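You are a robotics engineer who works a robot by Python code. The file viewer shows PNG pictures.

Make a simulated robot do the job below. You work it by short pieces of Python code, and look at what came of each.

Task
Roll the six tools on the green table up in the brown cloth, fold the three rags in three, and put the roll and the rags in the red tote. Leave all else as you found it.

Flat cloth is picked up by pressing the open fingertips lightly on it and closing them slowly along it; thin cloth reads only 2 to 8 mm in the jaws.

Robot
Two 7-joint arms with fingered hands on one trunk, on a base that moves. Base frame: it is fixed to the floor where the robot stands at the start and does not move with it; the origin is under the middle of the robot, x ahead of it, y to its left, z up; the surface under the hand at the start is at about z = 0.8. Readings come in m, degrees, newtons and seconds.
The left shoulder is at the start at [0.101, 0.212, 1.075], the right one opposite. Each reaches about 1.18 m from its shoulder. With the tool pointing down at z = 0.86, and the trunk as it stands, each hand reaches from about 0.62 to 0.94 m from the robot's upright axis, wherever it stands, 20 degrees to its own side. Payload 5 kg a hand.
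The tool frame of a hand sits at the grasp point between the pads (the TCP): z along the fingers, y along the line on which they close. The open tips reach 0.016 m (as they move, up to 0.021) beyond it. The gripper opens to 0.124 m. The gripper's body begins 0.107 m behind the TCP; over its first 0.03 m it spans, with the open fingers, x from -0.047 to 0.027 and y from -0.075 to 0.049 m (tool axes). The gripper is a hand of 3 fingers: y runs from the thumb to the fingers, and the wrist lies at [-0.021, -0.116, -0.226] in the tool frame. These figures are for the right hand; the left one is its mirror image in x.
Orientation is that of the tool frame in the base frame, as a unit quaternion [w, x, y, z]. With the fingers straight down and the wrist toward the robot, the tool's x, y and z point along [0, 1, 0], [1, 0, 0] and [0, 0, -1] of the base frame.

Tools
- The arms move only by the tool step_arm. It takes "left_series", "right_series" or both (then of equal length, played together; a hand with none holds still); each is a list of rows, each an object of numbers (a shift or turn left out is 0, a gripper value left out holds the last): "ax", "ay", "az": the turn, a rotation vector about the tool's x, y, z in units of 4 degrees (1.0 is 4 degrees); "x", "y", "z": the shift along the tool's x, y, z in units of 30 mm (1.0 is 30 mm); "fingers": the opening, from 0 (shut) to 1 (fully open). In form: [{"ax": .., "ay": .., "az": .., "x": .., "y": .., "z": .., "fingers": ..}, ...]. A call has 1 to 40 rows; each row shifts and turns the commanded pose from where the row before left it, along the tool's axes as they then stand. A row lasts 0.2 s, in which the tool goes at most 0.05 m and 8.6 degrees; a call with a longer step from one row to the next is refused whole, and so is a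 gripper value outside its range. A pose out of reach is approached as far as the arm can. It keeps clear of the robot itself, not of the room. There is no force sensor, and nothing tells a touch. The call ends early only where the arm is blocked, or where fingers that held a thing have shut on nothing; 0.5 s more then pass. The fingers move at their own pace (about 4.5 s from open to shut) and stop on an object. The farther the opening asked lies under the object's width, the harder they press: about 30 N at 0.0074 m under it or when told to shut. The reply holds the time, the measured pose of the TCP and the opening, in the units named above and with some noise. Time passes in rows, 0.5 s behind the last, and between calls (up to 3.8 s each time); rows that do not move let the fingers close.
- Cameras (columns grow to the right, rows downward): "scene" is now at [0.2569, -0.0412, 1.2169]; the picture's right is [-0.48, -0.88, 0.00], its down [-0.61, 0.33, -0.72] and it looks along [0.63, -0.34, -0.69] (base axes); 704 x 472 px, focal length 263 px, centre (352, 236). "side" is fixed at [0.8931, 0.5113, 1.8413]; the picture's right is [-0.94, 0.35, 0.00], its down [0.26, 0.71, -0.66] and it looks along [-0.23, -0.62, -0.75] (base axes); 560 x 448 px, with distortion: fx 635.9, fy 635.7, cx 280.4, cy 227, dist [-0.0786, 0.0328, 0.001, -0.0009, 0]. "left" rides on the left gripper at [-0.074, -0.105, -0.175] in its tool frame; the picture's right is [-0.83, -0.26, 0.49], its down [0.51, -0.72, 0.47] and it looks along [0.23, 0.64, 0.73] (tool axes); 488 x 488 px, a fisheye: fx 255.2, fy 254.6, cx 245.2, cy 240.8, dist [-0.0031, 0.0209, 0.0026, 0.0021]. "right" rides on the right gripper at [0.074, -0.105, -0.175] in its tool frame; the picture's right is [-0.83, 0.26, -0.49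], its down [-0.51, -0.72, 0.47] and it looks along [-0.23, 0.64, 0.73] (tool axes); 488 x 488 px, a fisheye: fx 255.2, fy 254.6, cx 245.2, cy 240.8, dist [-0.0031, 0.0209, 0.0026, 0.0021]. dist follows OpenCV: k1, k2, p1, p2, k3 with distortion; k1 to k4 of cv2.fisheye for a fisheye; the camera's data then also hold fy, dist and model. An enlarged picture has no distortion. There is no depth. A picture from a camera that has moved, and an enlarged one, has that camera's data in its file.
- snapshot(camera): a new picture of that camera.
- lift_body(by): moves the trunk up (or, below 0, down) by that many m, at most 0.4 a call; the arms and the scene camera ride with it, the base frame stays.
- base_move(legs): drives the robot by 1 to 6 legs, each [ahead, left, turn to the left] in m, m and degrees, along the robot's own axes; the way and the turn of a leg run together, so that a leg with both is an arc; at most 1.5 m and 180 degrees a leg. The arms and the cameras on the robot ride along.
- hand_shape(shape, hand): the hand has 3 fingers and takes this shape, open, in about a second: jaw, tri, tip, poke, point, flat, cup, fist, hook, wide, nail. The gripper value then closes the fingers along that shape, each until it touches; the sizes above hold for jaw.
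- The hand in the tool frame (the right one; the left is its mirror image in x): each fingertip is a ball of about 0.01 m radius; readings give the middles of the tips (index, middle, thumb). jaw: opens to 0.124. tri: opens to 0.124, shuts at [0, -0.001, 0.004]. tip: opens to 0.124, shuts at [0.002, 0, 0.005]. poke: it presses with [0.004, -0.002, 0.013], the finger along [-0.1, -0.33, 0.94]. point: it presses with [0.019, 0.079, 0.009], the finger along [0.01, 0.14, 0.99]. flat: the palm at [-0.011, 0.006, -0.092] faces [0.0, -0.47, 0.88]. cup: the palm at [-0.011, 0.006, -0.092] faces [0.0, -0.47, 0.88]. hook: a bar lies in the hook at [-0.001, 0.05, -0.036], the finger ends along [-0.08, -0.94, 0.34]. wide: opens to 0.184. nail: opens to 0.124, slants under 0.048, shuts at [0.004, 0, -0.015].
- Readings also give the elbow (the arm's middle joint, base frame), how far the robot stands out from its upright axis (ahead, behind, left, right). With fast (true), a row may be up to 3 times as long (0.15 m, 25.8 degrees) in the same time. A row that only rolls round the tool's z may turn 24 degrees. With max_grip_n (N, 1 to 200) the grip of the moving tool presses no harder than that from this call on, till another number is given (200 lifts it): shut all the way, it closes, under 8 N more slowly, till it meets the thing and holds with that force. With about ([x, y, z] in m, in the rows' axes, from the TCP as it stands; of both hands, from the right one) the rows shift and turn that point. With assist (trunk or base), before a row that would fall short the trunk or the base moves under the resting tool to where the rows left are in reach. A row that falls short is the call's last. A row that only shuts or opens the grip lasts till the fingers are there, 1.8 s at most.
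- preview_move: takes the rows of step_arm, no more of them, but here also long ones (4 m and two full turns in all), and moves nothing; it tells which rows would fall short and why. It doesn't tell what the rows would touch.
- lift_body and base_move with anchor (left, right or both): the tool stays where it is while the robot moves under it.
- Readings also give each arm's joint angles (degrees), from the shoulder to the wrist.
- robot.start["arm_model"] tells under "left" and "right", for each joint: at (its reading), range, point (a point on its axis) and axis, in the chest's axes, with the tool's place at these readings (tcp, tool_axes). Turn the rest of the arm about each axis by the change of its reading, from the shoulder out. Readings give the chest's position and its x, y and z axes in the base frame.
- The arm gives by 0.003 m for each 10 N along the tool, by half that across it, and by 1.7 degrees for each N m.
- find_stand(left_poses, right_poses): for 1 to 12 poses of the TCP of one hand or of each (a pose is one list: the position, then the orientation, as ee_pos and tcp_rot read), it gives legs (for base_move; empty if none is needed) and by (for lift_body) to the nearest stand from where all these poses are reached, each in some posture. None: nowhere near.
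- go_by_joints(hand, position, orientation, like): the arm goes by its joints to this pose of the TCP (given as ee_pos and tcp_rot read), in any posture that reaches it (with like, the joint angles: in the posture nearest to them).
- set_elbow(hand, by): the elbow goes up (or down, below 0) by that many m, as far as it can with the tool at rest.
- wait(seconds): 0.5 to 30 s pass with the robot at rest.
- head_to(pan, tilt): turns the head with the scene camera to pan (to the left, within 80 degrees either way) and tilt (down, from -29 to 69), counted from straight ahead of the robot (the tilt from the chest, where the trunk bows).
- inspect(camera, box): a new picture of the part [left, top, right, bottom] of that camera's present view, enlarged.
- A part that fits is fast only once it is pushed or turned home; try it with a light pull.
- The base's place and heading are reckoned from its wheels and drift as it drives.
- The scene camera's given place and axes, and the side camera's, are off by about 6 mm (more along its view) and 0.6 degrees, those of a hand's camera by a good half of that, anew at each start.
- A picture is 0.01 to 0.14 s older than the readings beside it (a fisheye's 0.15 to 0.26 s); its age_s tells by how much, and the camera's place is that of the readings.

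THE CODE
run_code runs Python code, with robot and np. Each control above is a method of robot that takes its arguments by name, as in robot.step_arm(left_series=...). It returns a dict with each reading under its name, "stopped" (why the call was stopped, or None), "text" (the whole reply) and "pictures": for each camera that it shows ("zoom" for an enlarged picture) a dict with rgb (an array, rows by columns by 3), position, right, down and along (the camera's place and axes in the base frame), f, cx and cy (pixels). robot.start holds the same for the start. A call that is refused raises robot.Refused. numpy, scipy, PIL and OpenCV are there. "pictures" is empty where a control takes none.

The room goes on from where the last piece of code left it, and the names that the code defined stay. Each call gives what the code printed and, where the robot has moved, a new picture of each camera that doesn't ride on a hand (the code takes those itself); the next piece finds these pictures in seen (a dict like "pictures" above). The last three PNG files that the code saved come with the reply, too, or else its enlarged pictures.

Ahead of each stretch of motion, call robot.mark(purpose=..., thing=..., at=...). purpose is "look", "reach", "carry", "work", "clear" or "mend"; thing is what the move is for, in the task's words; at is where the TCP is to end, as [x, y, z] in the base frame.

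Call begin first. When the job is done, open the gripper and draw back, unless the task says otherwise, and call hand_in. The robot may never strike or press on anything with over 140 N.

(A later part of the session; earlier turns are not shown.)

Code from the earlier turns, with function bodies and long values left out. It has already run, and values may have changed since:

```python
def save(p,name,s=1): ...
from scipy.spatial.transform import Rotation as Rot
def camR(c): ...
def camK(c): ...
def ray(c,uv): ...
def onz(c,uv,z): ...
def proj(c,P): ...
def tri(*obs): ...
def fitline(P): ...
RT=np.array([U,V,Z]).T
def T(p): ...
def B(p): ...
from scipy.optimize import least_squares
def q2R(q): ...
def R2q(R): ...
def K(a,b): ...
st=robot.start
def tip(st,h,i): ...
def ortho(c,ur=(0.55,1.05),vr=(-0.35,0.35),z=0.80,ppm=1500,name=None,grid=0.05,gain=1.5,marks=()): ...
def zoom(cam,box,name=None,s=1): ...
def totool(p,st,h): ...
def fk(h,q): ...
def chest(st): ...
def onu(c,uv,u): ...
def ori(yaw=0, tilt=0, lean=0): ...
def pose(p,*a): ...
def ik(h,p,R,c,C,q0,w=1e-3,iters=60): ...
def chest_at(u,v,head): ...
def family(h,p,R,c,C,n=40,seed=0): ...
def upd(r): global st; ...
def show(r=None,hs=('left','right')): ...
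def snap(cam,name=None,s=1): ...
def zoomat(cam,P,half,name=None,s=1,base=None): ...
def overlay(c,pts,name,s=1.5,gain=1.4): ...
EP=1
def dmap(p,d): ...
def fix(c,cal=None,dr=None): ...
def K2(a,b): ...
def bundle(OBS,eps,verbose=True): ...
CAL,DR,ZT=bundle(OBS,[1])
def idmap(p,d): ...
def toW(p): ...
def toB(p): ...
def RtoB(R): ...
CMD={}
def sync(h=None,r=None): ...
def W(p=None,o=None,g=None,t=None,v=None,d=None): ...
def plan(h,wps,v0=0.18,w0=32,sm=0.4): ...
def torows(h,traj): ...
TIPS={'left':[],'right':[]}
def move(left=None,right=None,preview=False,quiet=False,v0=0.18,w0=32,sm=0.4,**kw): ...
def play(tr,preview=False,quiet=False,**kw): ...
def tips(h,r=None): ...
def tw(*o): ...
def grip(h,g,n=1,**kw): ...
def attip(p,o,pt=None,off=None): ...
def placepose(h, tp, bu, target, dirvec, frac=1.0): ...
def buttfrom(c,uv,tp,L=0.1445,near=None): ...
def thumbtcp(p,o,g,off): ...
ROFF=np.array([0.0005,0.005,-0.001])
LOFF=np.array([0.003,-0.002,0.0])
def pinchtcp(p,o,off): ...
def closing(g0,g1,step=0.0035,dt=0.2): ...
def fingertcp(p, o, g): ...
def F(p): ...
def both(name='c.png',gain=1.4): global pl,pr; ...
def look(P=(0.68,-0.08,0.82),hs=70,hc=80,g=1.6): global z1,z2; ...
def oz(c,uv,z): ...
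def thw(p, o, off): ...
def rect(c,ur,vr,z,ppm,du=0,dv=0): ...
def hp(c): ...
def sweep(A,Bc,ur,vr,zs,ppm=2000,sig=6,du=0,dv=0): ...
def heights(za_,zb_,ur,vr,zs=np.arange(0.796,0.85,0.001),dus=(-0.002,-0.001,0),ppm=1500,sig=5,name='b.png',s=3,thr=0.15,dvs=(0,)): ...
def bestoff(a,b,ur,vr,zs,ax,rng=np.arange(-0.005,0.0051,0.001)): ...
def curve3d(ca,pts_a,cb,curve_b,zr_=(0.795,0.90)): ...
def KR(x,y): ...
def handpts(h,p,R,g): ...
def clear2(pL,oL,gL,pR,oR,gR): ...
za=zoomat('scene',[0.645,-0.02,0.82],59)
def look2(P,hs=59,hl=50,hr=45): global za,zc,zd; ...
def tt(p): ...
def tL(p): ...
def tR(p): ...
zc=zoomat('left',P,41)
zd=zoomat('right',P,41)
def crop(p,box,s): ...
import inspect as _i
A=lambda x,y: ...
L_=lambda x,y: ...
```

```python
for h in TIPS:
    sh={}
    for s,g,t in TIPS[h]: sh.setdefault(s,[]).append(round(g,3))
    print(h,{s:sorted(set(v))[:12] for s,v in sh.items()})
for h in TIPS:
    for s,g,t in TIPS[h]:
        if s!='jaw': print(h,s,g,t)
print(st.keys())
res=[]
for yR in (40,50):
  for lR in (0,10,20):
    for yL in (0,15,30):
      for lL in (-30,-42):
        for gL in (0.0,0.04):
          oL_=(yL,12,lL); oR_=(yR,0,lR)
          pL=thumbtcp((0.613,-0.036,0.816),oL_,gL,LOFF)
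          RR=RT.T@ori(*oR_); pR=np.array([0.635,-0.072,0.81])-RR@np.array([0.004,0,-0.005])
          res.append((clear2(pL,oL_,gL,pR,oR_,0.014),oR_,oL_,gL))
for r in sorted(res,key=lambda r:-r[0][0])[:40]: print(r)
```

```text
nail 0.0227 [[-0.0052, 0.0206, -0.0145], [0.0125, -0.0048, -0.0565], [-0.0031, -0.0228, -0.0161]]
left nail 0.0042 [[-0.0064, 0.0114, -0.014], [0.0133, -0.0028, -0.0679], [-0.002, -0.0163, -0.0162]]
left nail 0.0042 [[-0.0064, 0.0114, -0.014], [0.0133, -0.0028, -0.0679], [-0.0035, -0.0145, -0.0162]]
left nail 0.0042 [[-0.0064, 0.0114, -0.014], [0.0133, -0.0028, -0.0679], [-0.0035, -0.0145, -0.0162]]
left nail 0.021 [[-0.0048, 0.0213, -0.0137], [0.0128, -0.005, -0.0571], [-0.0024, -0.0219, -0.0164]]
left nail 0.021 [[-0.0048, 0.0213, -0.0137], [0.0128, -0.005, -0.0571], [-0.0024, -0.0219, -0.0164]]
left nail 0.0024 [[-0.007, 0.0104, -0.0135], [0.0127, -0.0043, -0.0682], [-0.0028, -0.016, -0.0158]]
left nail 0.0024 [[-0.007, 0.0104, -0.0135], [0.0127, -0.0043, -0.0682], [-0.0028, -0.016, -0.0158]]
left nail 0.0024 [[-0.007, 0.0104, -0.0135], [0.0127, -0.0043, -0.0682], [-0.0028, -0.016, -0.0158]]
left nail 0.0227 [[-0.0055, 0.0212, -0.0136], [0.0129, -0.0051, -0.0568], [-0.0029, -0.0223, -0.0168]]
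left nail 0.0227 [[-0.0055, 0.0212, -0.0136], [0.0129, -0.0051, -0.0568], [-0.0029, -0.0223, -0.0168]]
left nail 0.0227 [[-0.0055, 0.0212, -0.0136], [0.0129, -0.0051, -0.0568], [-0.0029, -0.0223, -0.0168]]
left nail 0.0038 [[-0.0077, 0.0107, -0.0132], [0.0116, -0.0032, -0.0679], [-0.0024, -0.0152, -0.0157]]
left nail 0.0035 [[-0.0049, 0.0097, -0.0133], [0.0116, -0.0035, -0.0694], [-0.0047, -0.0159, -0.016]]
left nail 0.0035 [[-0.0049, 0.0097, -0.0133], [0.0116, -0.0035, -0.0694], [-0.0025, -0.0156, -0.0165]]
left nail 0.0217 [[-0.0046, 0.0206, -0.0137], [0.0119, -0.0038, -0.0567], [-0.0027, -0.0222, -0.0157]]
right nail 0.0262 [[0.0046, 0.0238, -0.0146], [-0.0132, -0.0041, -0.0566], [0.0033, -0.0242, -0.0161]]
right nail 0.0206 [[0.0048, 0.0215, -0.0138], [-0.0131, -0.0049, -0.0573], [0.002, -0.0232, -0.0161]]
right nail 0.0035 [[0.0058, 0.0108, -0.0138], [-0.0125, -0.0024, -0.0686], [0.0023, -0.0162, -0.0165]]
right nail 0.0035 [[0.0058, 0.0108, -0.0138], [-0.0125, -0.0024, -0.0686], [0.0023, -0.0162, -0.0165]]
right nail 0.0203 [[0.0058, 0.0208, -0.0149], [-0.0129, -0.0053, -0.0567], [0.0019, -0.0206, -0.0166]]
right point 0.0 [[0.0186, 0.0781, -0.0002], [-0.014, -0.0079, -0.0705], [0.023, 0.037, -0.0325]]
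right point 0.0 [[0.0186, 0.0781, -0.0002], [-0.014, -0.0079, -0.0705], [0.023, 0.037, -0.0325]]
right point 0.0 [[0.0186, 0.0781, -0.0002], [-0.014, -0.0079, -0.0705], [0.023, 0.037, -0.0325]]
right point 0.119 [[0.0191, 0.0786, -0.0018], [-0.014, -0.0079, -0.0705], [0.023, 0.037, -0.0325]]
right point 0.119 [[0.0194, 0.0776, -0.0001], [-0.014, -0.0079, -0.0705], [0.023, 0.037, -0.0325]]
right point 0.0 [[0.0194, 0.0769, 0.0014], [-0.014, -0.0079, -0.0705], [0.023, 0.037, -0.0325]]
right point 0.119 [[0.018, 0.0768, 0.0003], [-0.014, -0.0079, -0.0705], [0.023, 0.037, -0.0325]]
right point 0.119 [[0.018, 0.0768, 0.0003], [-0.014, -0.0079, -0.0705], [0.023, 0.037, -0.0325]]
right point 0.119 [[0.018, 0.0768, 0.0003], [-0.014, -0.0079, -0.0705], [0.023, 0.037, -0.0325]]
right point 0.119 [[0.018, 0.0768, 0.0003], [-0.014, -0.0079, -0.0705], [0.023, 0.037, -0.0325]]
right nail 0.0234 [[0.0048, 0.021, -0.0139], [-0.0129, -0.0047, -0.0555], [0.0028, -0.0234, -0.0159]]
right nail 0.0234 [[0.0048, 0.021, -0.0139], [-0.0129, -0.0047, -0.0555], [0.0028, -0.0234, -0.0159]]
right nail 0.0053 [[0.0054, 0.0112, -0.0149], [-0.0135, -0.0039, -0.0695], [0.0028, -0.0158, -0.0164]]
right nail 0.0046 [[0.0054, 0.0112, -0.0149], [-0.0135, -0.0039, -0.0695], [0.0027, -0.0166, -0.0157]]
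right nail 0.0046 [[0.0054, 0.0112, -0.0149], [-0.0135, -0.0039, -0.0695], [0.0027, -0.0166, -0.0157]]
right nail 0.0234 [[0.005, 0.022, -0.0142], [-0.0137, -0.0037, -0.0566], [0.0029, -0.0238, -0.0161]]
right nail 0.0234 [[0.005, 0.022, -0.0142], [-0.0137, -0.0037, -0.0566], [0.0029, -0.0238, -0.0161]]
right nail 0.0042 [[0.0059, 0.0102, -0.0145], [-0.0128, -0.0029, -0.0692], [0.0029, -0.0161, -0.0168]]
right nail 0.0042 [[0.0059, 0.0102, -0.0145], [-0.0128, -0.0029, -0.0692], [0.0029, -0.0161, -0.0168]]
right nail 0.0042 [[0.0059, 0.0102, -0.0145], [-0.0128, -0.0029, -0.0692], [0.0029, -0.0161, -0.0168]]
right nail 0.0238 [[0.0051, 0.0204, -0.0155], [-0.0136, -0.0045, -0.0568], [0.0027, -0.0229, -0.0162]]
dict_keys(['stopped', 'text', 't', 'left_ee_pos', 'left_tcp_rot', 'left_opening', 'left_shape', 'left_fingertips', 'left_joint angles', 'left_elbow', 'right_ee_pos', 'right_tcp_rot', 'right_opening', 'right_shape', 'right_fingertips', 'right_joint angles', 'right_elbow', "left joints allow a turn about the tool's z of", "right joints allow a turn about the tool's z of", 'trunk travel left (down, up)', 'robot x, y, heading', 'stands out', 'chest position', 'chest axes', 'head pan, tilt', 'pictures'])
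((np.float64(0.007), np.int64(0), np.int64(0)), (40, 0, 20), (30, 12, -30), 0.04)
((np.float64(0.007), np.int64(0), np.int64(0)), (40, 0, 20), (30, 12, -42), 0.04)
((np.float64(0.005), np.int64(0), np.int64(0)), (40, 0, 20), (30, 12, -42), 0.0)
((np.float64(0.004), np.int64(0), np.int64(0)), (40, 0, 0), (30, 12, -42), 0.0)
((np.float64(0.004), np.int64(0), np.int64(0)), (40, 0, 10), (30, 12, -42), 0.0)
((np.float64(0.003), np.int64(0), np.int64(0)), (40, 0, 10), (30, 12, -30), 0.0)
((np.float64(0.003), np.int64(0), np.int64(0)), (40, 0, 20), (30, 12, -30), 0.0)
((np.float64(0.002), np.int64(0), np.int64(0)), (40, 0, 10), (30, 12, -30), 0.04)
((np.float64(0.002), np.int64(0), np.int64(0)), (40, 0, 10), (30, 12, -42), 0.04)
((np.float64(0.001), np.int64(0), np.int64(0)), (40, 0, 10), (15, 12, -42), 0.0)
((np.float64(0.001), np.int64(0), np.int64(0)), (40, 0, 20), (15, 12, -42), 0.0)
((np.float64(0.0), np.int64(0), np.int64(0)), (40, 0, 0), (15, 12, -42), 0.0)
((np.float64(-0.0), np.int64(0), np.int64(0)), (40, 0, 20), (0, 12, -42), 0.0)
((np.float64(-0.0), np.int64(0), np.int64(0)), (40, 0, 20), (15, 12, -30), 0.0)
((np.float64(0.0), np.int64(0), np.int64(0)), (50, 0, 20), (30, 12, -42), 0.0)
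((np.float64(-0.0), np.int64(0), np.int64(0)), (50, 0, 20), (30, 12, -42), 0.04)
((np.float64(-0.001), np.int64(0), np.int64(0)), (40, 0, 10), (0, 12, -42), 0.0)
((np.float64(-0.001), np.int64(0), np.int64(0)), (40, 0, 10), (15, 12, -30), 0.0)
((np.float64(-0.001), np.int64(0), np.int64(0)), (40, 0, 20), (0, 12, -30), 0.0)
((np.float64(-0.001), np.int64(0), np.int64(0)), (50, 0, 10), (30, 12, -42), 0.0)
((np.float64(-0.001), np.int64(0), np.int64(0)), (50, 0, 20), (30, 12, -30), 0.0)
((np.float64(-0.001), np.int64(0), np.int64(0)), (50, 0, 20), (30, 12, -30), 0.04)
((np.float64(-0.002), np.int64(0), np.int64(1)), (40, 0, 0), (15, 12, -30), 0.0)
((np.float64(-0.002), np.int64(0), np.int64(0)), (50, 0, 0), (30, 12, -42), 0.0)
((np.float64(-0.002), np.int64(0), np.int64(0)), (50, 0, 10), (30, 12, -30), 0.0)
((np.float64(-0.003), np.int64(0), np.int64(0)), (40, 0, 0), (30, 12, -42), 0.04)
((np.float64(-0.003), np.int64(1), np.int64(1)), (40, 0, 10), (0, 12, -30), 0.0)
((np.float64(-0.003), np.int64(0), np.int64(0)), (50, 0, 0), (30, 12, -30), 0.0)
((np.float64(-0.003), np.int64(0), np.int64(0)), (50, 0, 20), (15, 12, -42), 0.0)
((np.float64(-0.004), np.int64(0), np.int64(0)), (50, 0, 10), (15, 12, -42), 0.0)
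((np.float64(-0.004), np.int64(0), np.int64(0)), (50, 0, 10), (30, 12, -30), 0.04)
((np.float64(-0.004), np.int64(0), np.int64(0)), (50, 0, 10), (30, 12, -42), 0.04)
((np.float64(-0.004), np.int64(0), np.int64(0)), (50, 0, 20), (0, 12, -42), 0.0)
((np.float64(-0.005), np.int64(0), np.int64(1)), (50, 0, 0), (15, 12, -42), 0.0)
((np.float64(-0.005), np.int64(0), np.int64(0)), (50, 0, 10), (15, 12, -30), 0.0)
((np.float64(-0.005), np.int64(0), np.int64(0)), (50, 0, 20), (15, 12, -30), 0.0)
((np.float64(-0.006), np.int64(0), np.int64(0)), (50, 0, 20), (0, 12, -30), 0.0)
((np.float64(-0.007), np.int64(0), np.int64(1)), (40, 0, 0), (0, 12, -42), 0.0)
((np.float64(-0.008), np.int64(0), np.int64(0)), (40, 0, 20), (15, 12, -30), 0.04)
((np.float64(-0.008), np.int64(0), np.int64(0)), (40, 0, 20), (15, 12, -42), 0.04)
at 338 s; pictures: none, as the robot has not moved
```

```python
import types
fs=[k for k,v in globals().items() if isinstance(v,types.FunctionType) and not k.startswith('_')]
print(fs)
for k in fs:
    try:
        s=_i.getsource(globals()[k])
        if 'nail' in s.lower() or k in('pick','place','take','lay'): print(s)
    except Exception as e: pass
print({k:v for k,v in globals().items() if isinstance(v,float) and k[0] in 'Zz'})
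import linecache
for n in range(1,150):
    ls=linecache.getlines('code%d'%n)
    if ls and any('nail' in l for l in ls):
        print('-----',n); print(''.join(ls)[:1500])
```

```text
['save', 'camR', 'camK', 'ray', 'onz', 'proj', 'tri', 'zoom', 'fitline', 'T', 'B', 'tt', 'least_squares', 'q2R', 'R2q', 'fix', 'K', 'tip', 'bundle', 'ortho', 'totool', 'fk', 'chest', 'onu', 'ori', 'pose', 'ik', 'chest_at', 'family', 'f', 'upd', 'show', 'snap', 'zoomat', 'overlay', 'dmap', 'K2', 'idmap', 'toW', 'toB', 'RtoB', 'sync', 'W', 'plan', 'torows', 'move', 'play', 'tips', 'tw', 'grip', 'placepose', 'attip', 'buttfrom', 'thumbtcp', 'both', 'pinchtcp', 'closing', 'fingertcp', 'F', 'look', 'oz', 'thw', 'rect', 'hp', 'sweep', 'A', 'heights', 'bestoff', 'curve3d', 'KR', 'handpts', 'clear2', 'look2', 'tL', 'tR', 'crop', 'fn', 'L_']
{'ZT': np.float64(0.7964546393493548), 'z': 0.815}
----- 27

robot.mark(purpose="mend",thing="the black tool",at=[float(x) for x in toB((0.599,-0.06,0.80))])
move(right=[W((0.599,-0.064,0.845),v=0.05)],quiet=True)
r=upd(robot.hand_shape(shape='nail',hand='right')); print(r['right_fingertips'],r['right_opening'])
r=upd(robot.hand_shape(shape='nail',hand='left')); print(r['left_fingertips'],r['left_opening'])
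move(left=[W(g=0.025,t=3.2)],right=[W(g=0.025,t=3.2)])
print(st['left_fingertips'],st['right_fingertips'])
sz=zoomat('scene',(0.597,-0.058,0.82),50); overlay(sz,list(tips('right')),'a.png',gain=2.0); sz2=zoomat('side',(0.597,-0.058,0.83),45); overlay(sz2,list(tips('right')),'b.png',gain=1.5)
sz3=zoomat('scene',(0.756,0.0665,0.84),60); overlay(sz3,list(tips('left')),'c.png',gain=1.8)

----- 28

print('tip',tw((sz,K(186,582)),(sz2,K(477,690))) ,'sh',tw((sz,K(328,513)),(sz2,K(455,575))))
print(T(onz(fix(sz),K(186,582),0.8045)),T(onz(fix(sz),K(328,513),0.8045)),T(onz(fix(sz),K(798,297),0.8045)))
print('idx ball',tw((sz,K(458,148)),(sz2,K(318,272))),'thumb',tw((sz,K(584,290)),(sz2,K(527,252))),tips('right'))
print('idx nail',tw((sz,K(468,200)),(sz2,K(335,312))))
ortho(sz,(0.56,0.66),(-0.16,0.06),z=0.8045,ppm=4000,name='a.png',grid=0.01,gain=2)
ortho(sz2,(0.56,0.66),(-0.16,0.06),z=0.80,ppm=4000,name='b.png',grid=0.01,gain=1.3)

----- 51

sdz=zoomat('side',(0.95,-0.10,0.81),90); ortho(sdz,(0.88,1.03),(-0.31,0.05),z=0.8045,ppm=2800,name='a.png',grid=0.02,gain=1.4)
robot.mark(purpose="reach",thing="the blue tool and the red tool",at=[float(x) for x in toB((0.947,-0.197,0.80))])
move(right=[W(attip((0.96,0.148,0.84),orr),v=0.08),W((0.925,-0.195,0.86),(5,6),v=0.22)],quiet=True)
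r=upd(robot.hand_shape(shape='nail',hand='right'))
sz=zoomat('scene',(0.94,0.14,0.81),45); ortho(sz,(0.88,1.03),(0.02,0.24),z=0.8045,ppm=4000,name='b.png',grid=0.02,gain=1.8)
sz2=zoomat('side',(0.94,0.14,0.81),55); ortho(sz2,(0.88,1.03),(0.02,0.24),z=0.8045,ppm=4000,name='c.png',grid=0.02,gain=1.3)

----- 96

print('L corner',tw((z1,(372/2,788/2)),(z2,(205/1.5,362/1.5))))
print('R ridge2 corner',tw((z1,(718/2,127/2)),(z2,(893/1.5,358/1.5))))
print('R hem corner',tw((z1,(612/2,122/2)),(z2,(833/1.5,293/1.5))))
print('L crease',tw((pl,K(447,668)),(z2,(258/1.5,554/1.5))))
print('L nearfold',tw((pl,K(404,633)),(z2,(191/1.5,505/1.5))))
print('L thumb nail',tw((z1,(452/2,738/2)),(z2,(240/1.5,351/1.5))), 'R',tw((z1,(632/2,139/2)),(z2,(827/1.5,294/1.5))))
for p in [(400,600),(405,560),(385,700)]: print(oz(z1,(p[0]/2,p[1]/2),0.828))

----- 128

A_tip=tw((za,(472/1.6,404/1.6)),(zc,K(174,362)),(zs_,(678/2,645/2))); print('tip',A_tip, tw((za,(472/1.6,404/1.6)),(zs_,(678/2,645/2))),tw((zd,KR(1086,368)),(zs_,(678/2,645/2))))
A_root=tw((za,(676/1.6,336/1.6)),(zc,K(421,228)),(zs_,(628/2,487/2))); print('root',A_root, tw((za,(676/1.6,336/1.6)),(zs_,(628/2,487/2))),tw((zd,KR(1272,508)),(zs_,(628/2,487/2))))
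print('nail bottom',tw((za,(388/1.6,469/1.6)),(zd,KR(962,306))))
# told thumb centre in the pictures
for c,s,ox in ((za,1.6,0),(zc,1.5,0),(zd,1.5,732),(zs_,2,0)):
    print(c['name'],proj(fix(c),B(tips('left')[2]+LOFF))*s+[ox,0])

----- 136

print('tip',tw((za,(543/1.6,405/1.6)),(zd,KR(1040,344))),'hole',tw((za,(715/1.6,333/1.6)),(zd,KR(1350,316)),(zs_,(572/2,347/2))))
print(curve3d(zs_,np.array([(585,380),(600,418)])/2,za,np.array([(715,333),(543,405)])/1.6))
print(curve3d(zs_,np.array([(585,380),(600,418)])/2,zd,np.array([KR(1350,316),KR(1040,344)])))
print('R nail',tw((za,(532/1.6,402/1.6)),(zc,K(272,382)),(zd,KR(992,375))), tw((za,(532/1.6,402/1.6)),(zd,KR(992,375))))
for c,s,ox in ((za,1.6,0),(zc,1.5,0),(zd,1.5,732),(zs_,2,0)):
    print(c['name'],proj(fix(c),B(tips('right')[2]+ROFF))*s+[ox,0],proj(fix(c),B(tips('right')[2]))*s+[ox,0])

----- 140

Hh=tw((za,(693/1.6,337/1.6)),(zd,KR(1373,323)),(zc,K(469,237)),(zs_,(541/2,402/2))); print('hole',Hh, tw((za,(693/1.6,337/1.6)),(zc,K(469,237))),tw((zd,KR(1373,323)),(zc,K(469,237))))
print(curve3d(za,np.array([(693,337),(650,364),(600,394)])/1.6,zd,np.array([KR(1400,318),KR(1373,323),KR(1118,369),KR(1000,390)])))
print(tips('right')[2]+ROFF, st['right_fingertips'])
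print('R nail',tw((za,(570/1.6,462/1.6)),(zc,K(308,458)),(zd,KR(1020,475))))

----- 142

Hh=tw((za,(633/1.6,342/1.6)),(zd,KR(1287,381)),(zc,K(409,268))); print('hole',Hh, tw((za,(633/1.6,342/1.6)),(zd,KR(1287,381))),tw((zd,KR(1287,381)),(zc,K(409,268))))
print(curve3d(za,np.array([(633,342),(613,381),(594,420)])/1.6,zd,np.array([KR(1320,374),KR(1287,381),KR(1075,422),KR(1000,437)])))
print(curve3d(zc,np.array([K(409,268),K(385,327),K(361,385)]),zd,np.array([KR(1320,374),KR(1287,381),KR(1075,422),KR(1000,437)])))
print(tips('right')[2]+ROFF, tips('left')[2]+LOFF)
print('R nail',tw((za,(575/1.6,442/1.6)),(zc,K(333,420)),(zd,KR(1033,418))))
at 338 s; pictures: none, as the robot has not moved
```

```python
def nailtcp(p,o,off=ROFF,s=1):
    R=RT.T@ori(*o); return np.array(p)-R@np.array([0.004*s,-0.001,-0.001])-off
for oL_ in ((4,14,-28),(15,14,-33),(25,14,-33),(32,14,-33),(25,20,-35)):
  for oR_ in ((45,0,12),(50,0,18),(42,0,20)):
    pL=thumbtcp((0.616,-0.039,0.815),oL_,0.084,LOFF); pR=nailtcp((0.635,-0.072,0.809),oR_)
    print(oL_,oR_,clear2(pL,oL_,0.084,pR+RT.T@ori(*oR_)@np.array([0,0,-0.018]),oR_,0.018))
oL_=(25,14,-33); oR_=(48,0,16)
pL=thumbtcp((0.616,-0.039,0.815),oL_,0.084,LOFF); pR=nailtcp((0.635,-0.072,0.809),oR_)
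move(left=[W(pL+[0,0,0.03],oL_),W(pL)],right=[W(d=(0,0,0.03)),W(pR+[0,0,0.02],oR_),W(pR),W(pR+[0.04,-0.03,0])],preview=True)
```

```text
(4, 14, -28) (45, 0, 12) (np.float64(0.003), np.int64(0), np.int64(3))
(4, 14, -28) (50, 0, 18) (np.float64(-0.001), np.int64(0), np.int64(3))
(4, 14, -28) (42, 0, 20) (np.float64(0.006), np.int64(0), np.int64(1))
(15, 14, -33) (45, 0, 12) (np.float64(0.015), np.int64(4), np.int64(0))
(15, 14, -33) (50, 0, 18) (np.float64(0.014), np.int64(4), np.int64(0))
(15, 14, -33) (42, 0, 20) (np.float64(0.017), np.int64(0), np.int64(1))
(25, 14, -33) (45, 0, 12) (np.float64(0.015), np.int64(4), np.int64(0))
(25, 14, -33) (50, 0, 18) (np.float64(0.014), np.int64(4), np.int64(0))
(25, 14, -33) (42, 0, 20) (np.float64(0.018), np.int64(4), np.int64(0))
(32, 14, -33) (45, 0, 12) (np.float64(0.015), np.int64(4), np.int64(0))
(32, 14, -33) (50, 0, 18) (np.float64(0.015), np.int64(4), np.int64(0))
(32, 14, -33) (42, 0, 20) (np.float64(0.018), np.int64(4), np.int64(0))
(25, 20, -35) (45, 0, 12) (np.float64(0.015), np.int64(4), np.int64(0))
(25, 20, -35) (50, 0, 18) (np.float64(0.015), np.int64(4), np.int64(0))
(25, 20, -35) (42, 0, 20) (np.float64(0.018), np.int64(4), np.int64(0))
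11 rows; every row is in reach
left fingertips at the last pose, as now bent (base frame): [[0.677, -0.206, 0.845], [0.677, -0.185, 0.833], [0.575, -0.212, 0.817]]
right fingertips at the last pose, as now bent (base frame): [[0.672, -0.254, 0.806], [0.686, -0.273, 0.798], [0.551, -0.34, 0.809]]
at 338 s; pictures: scene, side
```

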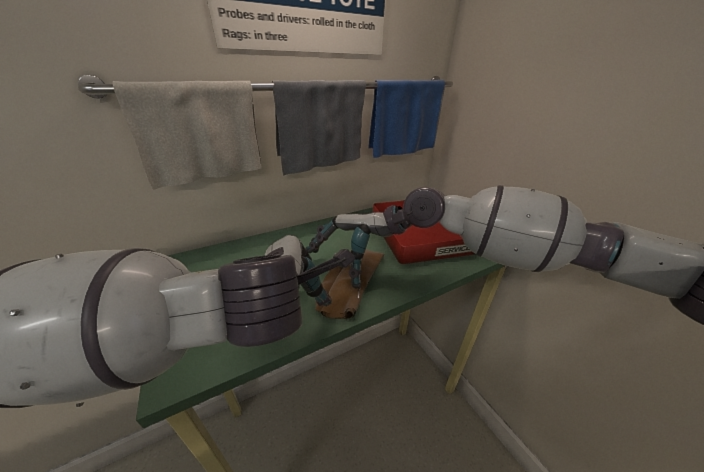

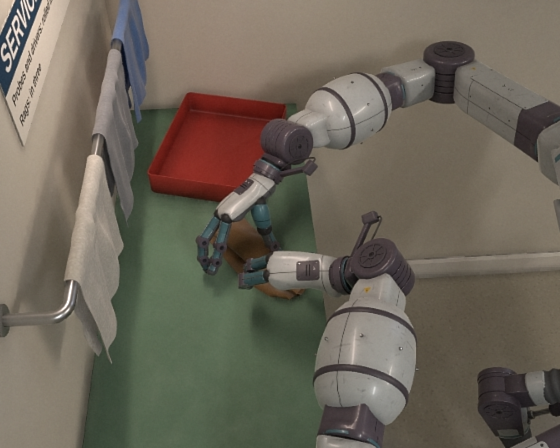

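```python
oL=(15,17,-33); oR=(46,0,17)
pL=thumbtcp((0.616,-0.039,0.8155),oL,0.084,LOFF); pR=nailtcp((0.635,-0.072,0.809),oR)
robot.mark(purpose="mend",thing="the white tool",at=F(pR))
move(right=[W(d=(0,-0.004,0.015),v=0.06),W((0.715,-0.095,0.865),(28,6,26),v=0.1)],quiet=True)
r=upd(robot.hand_shape(shape='nail',hand='right'))
wl=[W(pL+[0,0.006,0.03],oL,t=1.6),W(pL,t=1.6)]
wr=[W((0.675,-0.11,0.85),(40,0,20),g=0.018,t=2.2),W(pR+[0.004,-0.004,0.018],oR,t=1.4)]
tl=plan('left',wl); tr_=plan('right',wr)
for i in range(0,len(tr_),2):
    a=tl[min(i,len(tl)-1)]; b=tr_[i]; g=max(0.018,0.124-0.03*0.2*i)
    pa=handpts('left',toW(a[0]),RT.T@Rot.from_euler('z',DR[EP][2]).as_matrix()@a[1],0.084); pb=handpts('right',toW(b[0]),RT.T@Rot.from_euler('z',DR[EP][2]).as_matrix()@b[1],g)
    d=np.linalg.norm(pa[:,None,:3]-pb[None,:,:3],axis=2)-pa[:,None,3]-pb[None,:,3]; print(i,round(d.min(),3),end='; ')
    dm=d.min() if i==0 else min(dm,d.min())
if dm>0.004:
    move(left=wl,right=wr)
    look2((0.635,-0.068,0.815),45,42,42)
    print(tips('left')[2]+LOFF,tips('right')+ROFF)
```

```text
0 0.055; 2 0.048; 4 0.041; 6 0.036; 8 0.031; 10 0.03; 12 0.026; 14 0.02; 16 0.015; 18 0.012; left err mm [-1.2 -1.5  1.6] deg [ 0.1 -0.1 -0.3]
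right err mm [-1.3 -1.4 -0.2] deg [0.2 0.3 0.1]
left tcp [ 0.6597 -0.024   0.8354] y [0.92 0.25 0.29] z [ 0.38 -0.47 -0.8 ] open 0.0836 q [112.4, 24.3, -91.4, 128.0, 13.0, -100.2, 129.1] elbow [0.62  0.485 0.963]
right tcp [ 0.6406 -0.0844  0.8257] y [ 0.7   0.72 -0.  ] z [-0.22  0.2  -0.95] open 0.0185 q [111.2, 62.2, -75.5, 109.6, 107.0, -59.8, -10.7] elbow [ 0.243 -0.454  1.016]
t 345.6 base [0.0792, 0.2045, -27.8] chest [0.1572, 0.1662, 1.0871] []
[ 0.6132 -0.0405  0.8174] [[ 0.6538 -0.0657  0.8409]
 [ 0.6594 -0.1026  0.8748]
 [ 0.6284 -0.0945  0.8406]]
at 346 s; pictures: scene, side, a.png, b.png
```

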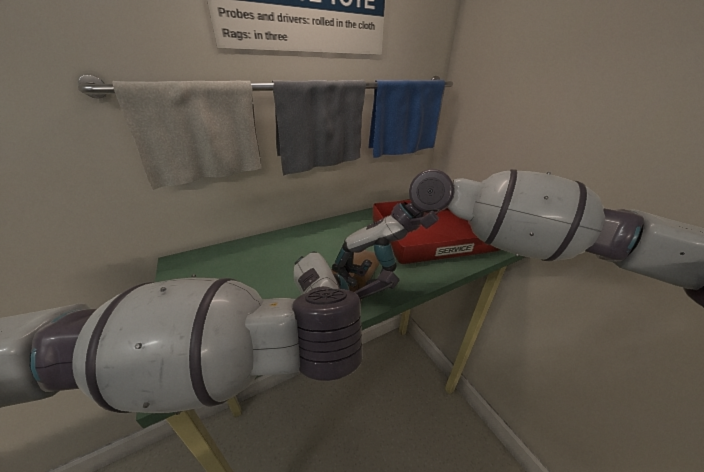

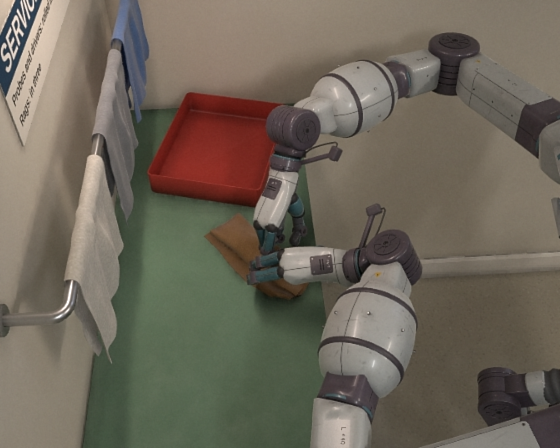

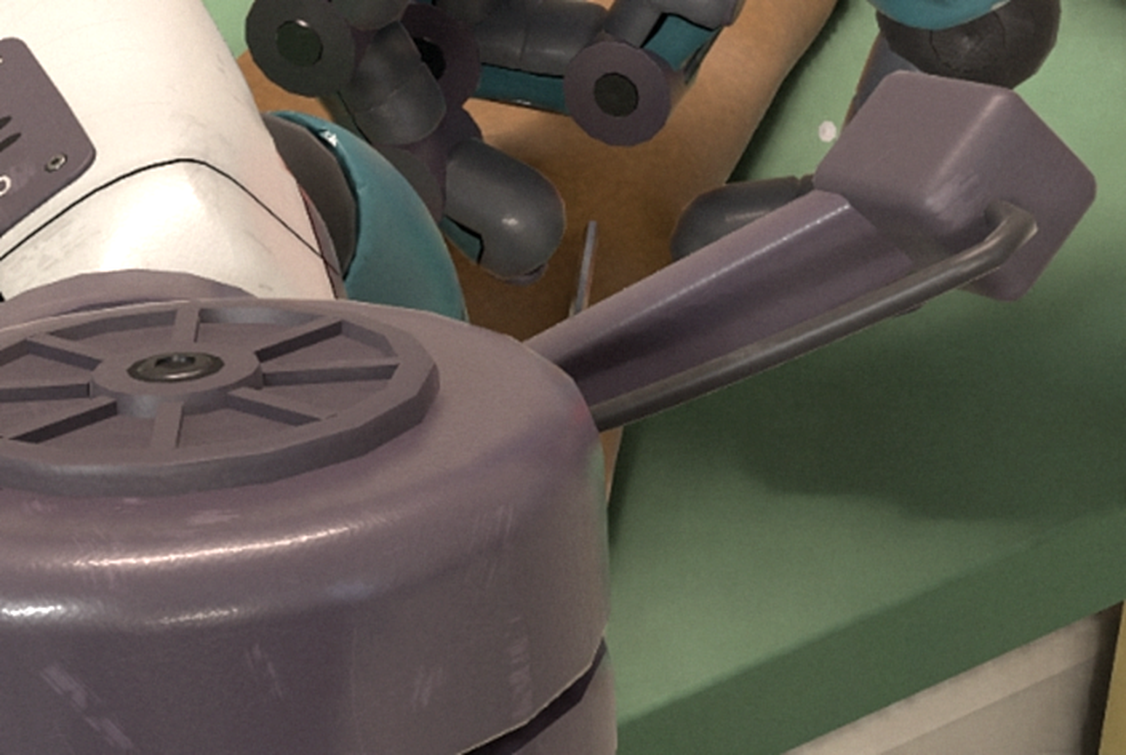

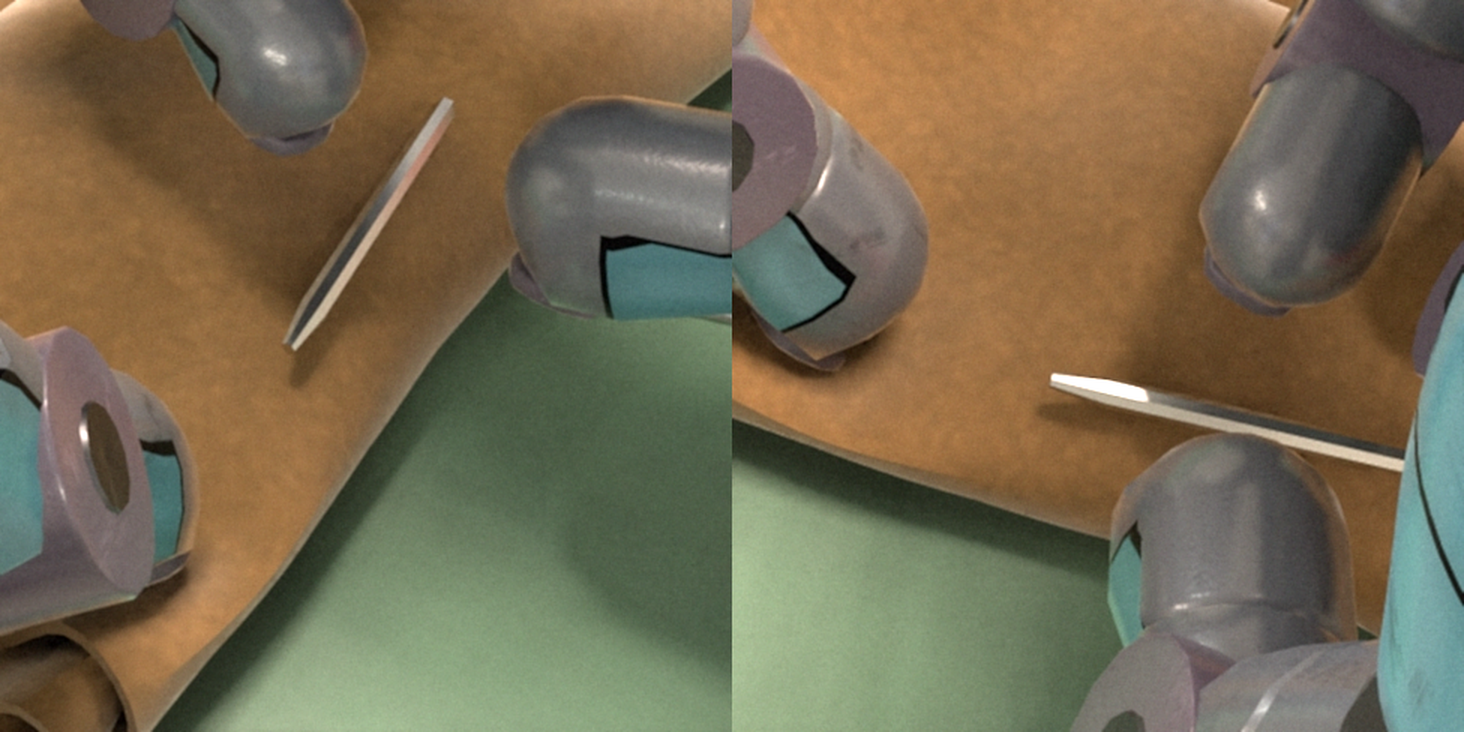

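```python
tipP=tw((zc,L_(289,346)),(zd,KR(1052,380))); print('tip',tipP)
print('curve',curve3d(zc,np.array([L_(448,101),L_(370,220),L_(312,312)]),zd,np.array([KR(1600,509),KR(1400,461),KR(1145,400),KR(1052,380)])))
print('hole',tw((zc,L_(448,101)),(za,A(593,223))))
print('index nail',tw((zc,L_(296,151)),(zd,KR(1238,304)),(za,A(527,280))), tw((zc,L_(296,151)),(zd,KR(1238,304))))
print('index ball',tw((zc,L_(294,68)),(zd,KR(1281,226))), 'thumb ball',tw((zc,L_(610,207)),(zd,KR(1229,548))))
print('told',tips('right')[[0,2]],toW(st['right_ee_pos']))
print('shadow',tw((zc,L_(294,386)),(zd,KR(1039,411))))
print('L nail',tw((zc,L_(183,565)),(zd,KR(838,366))))
```

```text
tip (array([ 0.6328, -0.0642,  0.8115]), array([0.0035, 0.0035]))
curve [[ 0.6919 -0.0959  0.795  20.5526]
 [ 0.6698 -0.0802  0.795  17.987 ]
 [ 0.6548 -0.0698  0.795  15.085 ]]
hole (array([ 0.6536, -0.0829,  0.832 ]), array([0.0006, 0.0006]))
index nail (array([ 0.6512, -0.0681,  0.8243]), array([0.0036, 0.0041, 0.0012])) (array([ 0.6521, -0.0676,  0.8221]), array([0.0038, 0.0038]))
index ball (array([ 0.6543, -0.0665,  0.8343]), array([0.0031, 0.0031])) thumb ball (array([ 0.6311, -0.0963,  0.8356]), array([0.003, 0.003]))
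told [[ 0.6533 -0.0707  0.8419]
 [ 0.6279 -0.0995  0.8416]] [ 0.6405 -0.0841  0.8257]
shadow (array([ 0.6318, -0.065 ,  0.8059]), array([0.0033, 0.0033]))
L nail (array([ 0.6142, -0.0499,  0.8007]), array([0.0025, 0.0025]))
at 346 s; pictures: none, as the robot has not moved
```

```python
def reg(c,pts,uvs):
    # shift the camera across its line of sight so that known points fall on their pixels
    c=dict(fix(c)); p0=np.array(c['position'],float)
    def res(x):
        cc=dict(c); cc['position']=p0+x
        return np.r_[np.concatenate([proj(cc,B(p))-np.array(uv) for p,uv in zip(pts,uvs)])/3.0,x/0.004]
    s=least_squares(res,np.zeros(3),x_scale=0.001); c['position']=p0+s.x; print(c['name'],'shift',T(s.x).round(4),'res',s.fun[:-3].round(1)); return c
def tw2(*o):
    p,e=tri(*o); return T(p).round(4),e
tp_=tips('right')
cL=reg(zc,[tp_[0],tp_[2]],[L_(292,68),L_(607,205)]); cR=reg(zd,[tp_[0],tp_[2]],[KR(1281,226),KR(1229,548)]); cS=reg(za,[tp_[0]],[A(515,230)])
tipP=tw2((cL,L_(289,346)),(cR,KR(1052,380))); print('tip',tipP)
print('shadow',tw2((cL,L_(294,386)),(cR,KR(1039,411))))
print('index nail',tw2((cL,L_(296,151)),(cR,KR(1238,304))))
print('L nail',tw2((cL,L_(183,565)),(cR,KR(838,366))))
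# hole: left ray cut with the plane of the shaft seen from the right camera
def cut(c1,uv,c2,uva,uvb):
    n=np.cross(ray(c2,uva),ray(c2,uvb)); d=ray(c1,uv); o=np.array(c1['position']); t=n@(np.array(c2['position'])-o)/(n@d); return T(o+t*d).round(4)
hole=cut(cL,L_(448,101),cR,KR(1052,380),KR(1400,461)); print('hole',hole, cut(cS,A(593,223),cR,KR(1052,380),KR(1400,461)))
d_=hole-tipP[0]; print(np.linalg.norm(d_),d_/np.linalg.norm(d_))
```

```text
left shift [-0.0044 -0.0054  0.005 ] res [ 0.6 -3.  -0.4  2.6]
right shift [-0.0001 -0.0022  0.0085] res [ 3.1 -0.9 -2.7  0.7]
scene shift [ 0.0014 -0.0044  0.0037] res [ 0.2 -0.3]
tip (array([ 0.6303, -0.068 ,  0.8185]), array([0.0003, 0.0003]))
shadow (array([ 0.6293, -0.0687,  0.8129]), array([0.0002, 0.0002]))
index nail (array([ 0.6497, -0.0714,  0.829 ]), array([0.0005, 0.0005]))
L nail (array([ 0.6116, -0.0537,  0.808 ]), array([0.0006, 0.0006]))
hole [ 0.6744 -0.0969  0.8129] [ 0.6726 -0.0978  0.8161]
0.053022448076262975 [ 0.8317 -0.5451 -0.1056]
at 346 s; pictures: none, as the robot has not moved
```

```python
oR=(52,0,17); RR=RT.T@ori(*oR)
dS=np.array([0.83,-0.553,-0.07]); pin_=tipP[0]+0.0075*dS
pR=pin_-RR@np.array([0.004,-0.002,-0.0065]); print(pR)
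print(clear2(toW(CMD['left'][0]),oL,0.084,pR+RR@np.array([0,0,-0.018]),oR,0.018))
robot.mark(purpose="mend",thing="the white tool",at=F(pR))
e=toW(st['right_ee_pos'])-toW(CMD['right'][0])
move(right=[W(pR-e+[0,0,0.006],oR,t=0.6),W(pR-e,t=0.4)],max_grip_n=15)
grip('right',0.0)
look2((0.635,-0.068,0.815),45,42,42)
```

```text
[ 0.6393 -0.0718  0.8106]
(np.float64(0.006), np.int64(0), np.int64(3))
right err mm [-1.7 -1.1 -0.2] deg [0.1 0.3 0.3]
right tcp [ 0.6391 -0.0718  0.8106] y [ 0.62  0.78 -0.  ] z [-0.23  0.18 -0.95] open 0.0185 q [109.8, 59.9, -75.3, 108.1, 108.5, -61.5, -16.3] elbow [ 0.257 -0.446  1.005]
t 347.3 base [0.0792, 0.2045, -27.8] chest [0.1572, 0.1662, 1.0871] []
right open 0.0 [[0.0069, 0.0064, -0.0135], [-0.0133, -0.0043, -0.0566], [0.0036, -0.0098, -0.0146]] err [-1.7 -1.1 -0.2]
at 349 s; pictures: scene, side, a.png, b.png
```

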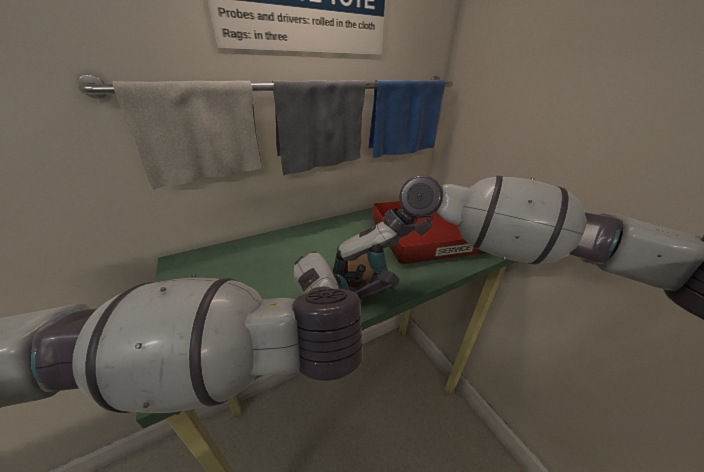

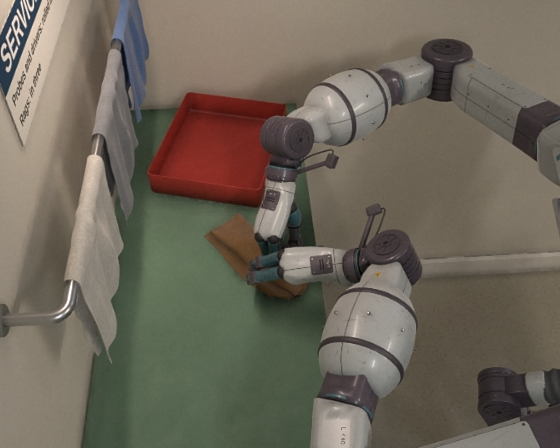

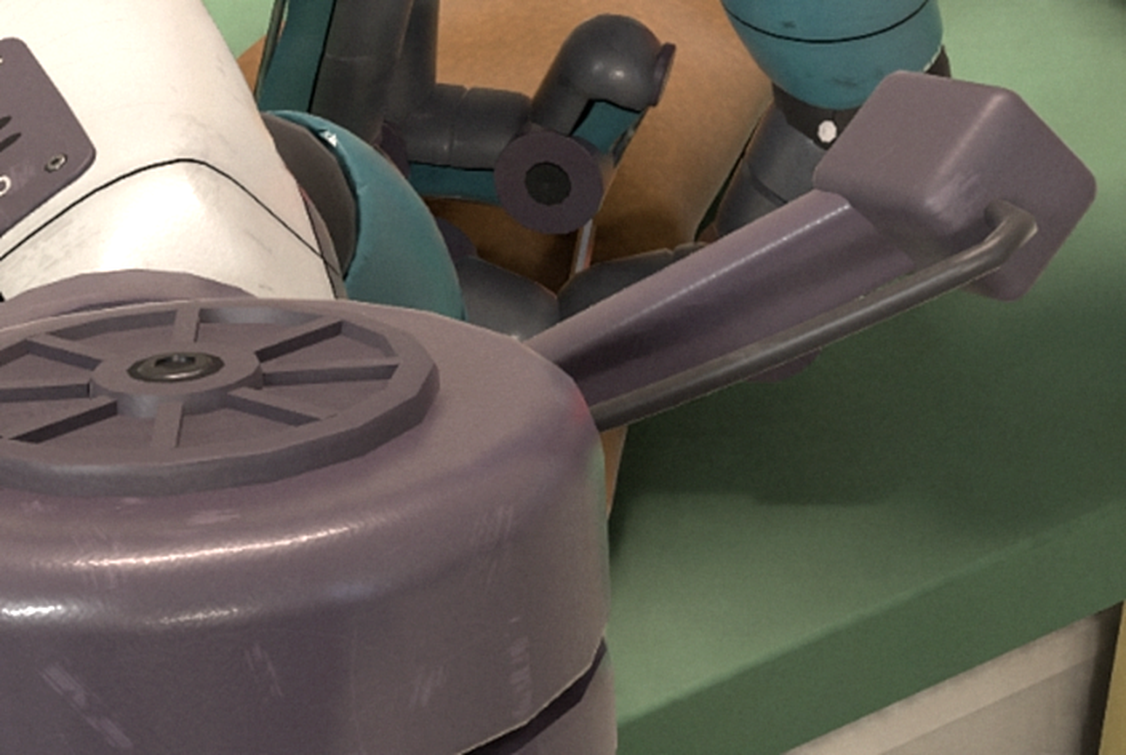

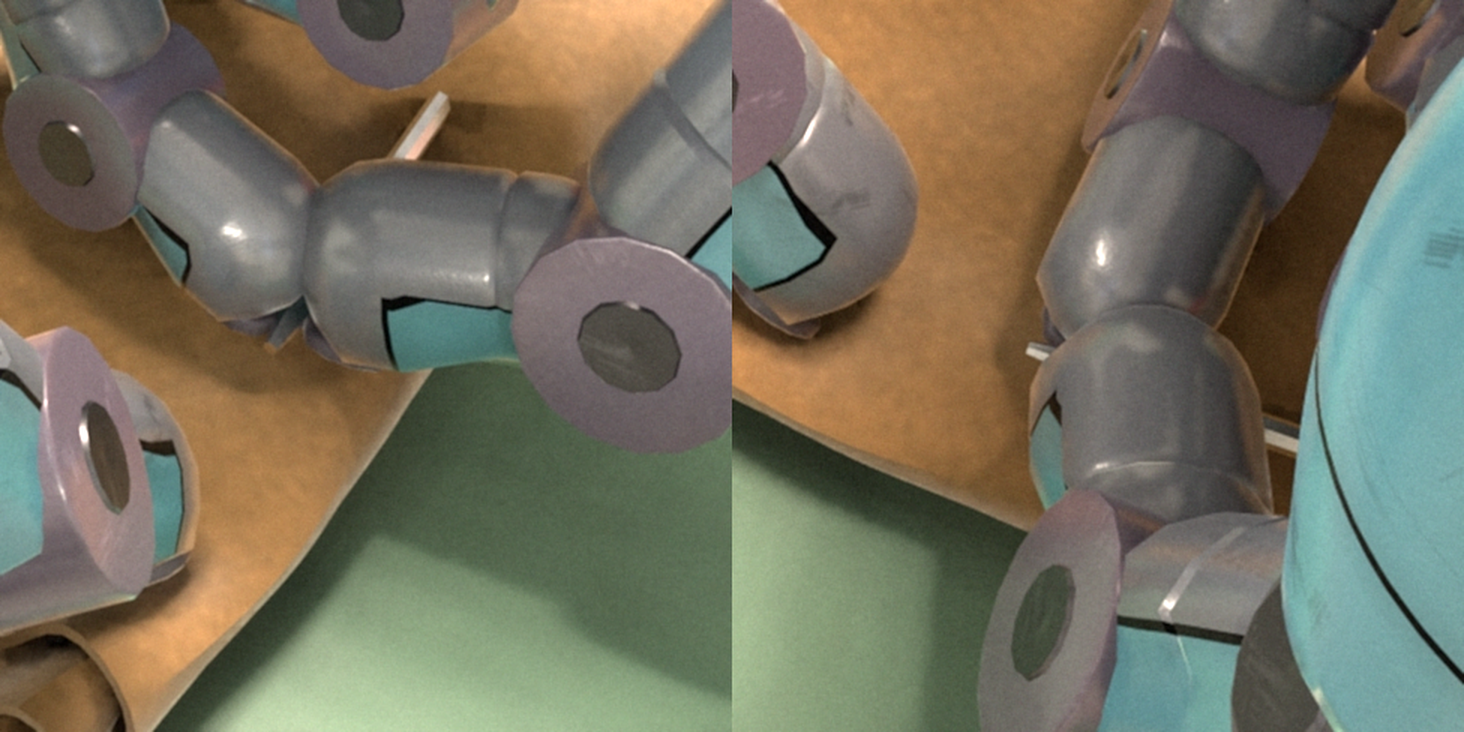

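```python
robot.mark(purpose="mend",thing="the white tool",at=F(pR+0.04*dS))
move(right=[W(d=0.02*dS,v=0.02)])
look2((0.645,-0.078,0.815),45,50,50)
```

```text
right err mm [-1.1 -1.2 -0.1] deg [0.  0.2 0.3]
right tcp [ 0.6563 -0.083   0.8093] y [ 0.62  0.78 -0.  ] z [-0.23  0.18 -0.96] open 0.0 q [109.6, 58.8, -74.7, 104.8, 109.3, -62.6, -18.5] elbow [ 0.266 -0.443  1.002]
t 351.0 base [0.0792, 0.2045, -27.8] chest [0.157, 0.1665, 1.0872] []
at 352 s; pictures: scene, side, a.png, b.png
```

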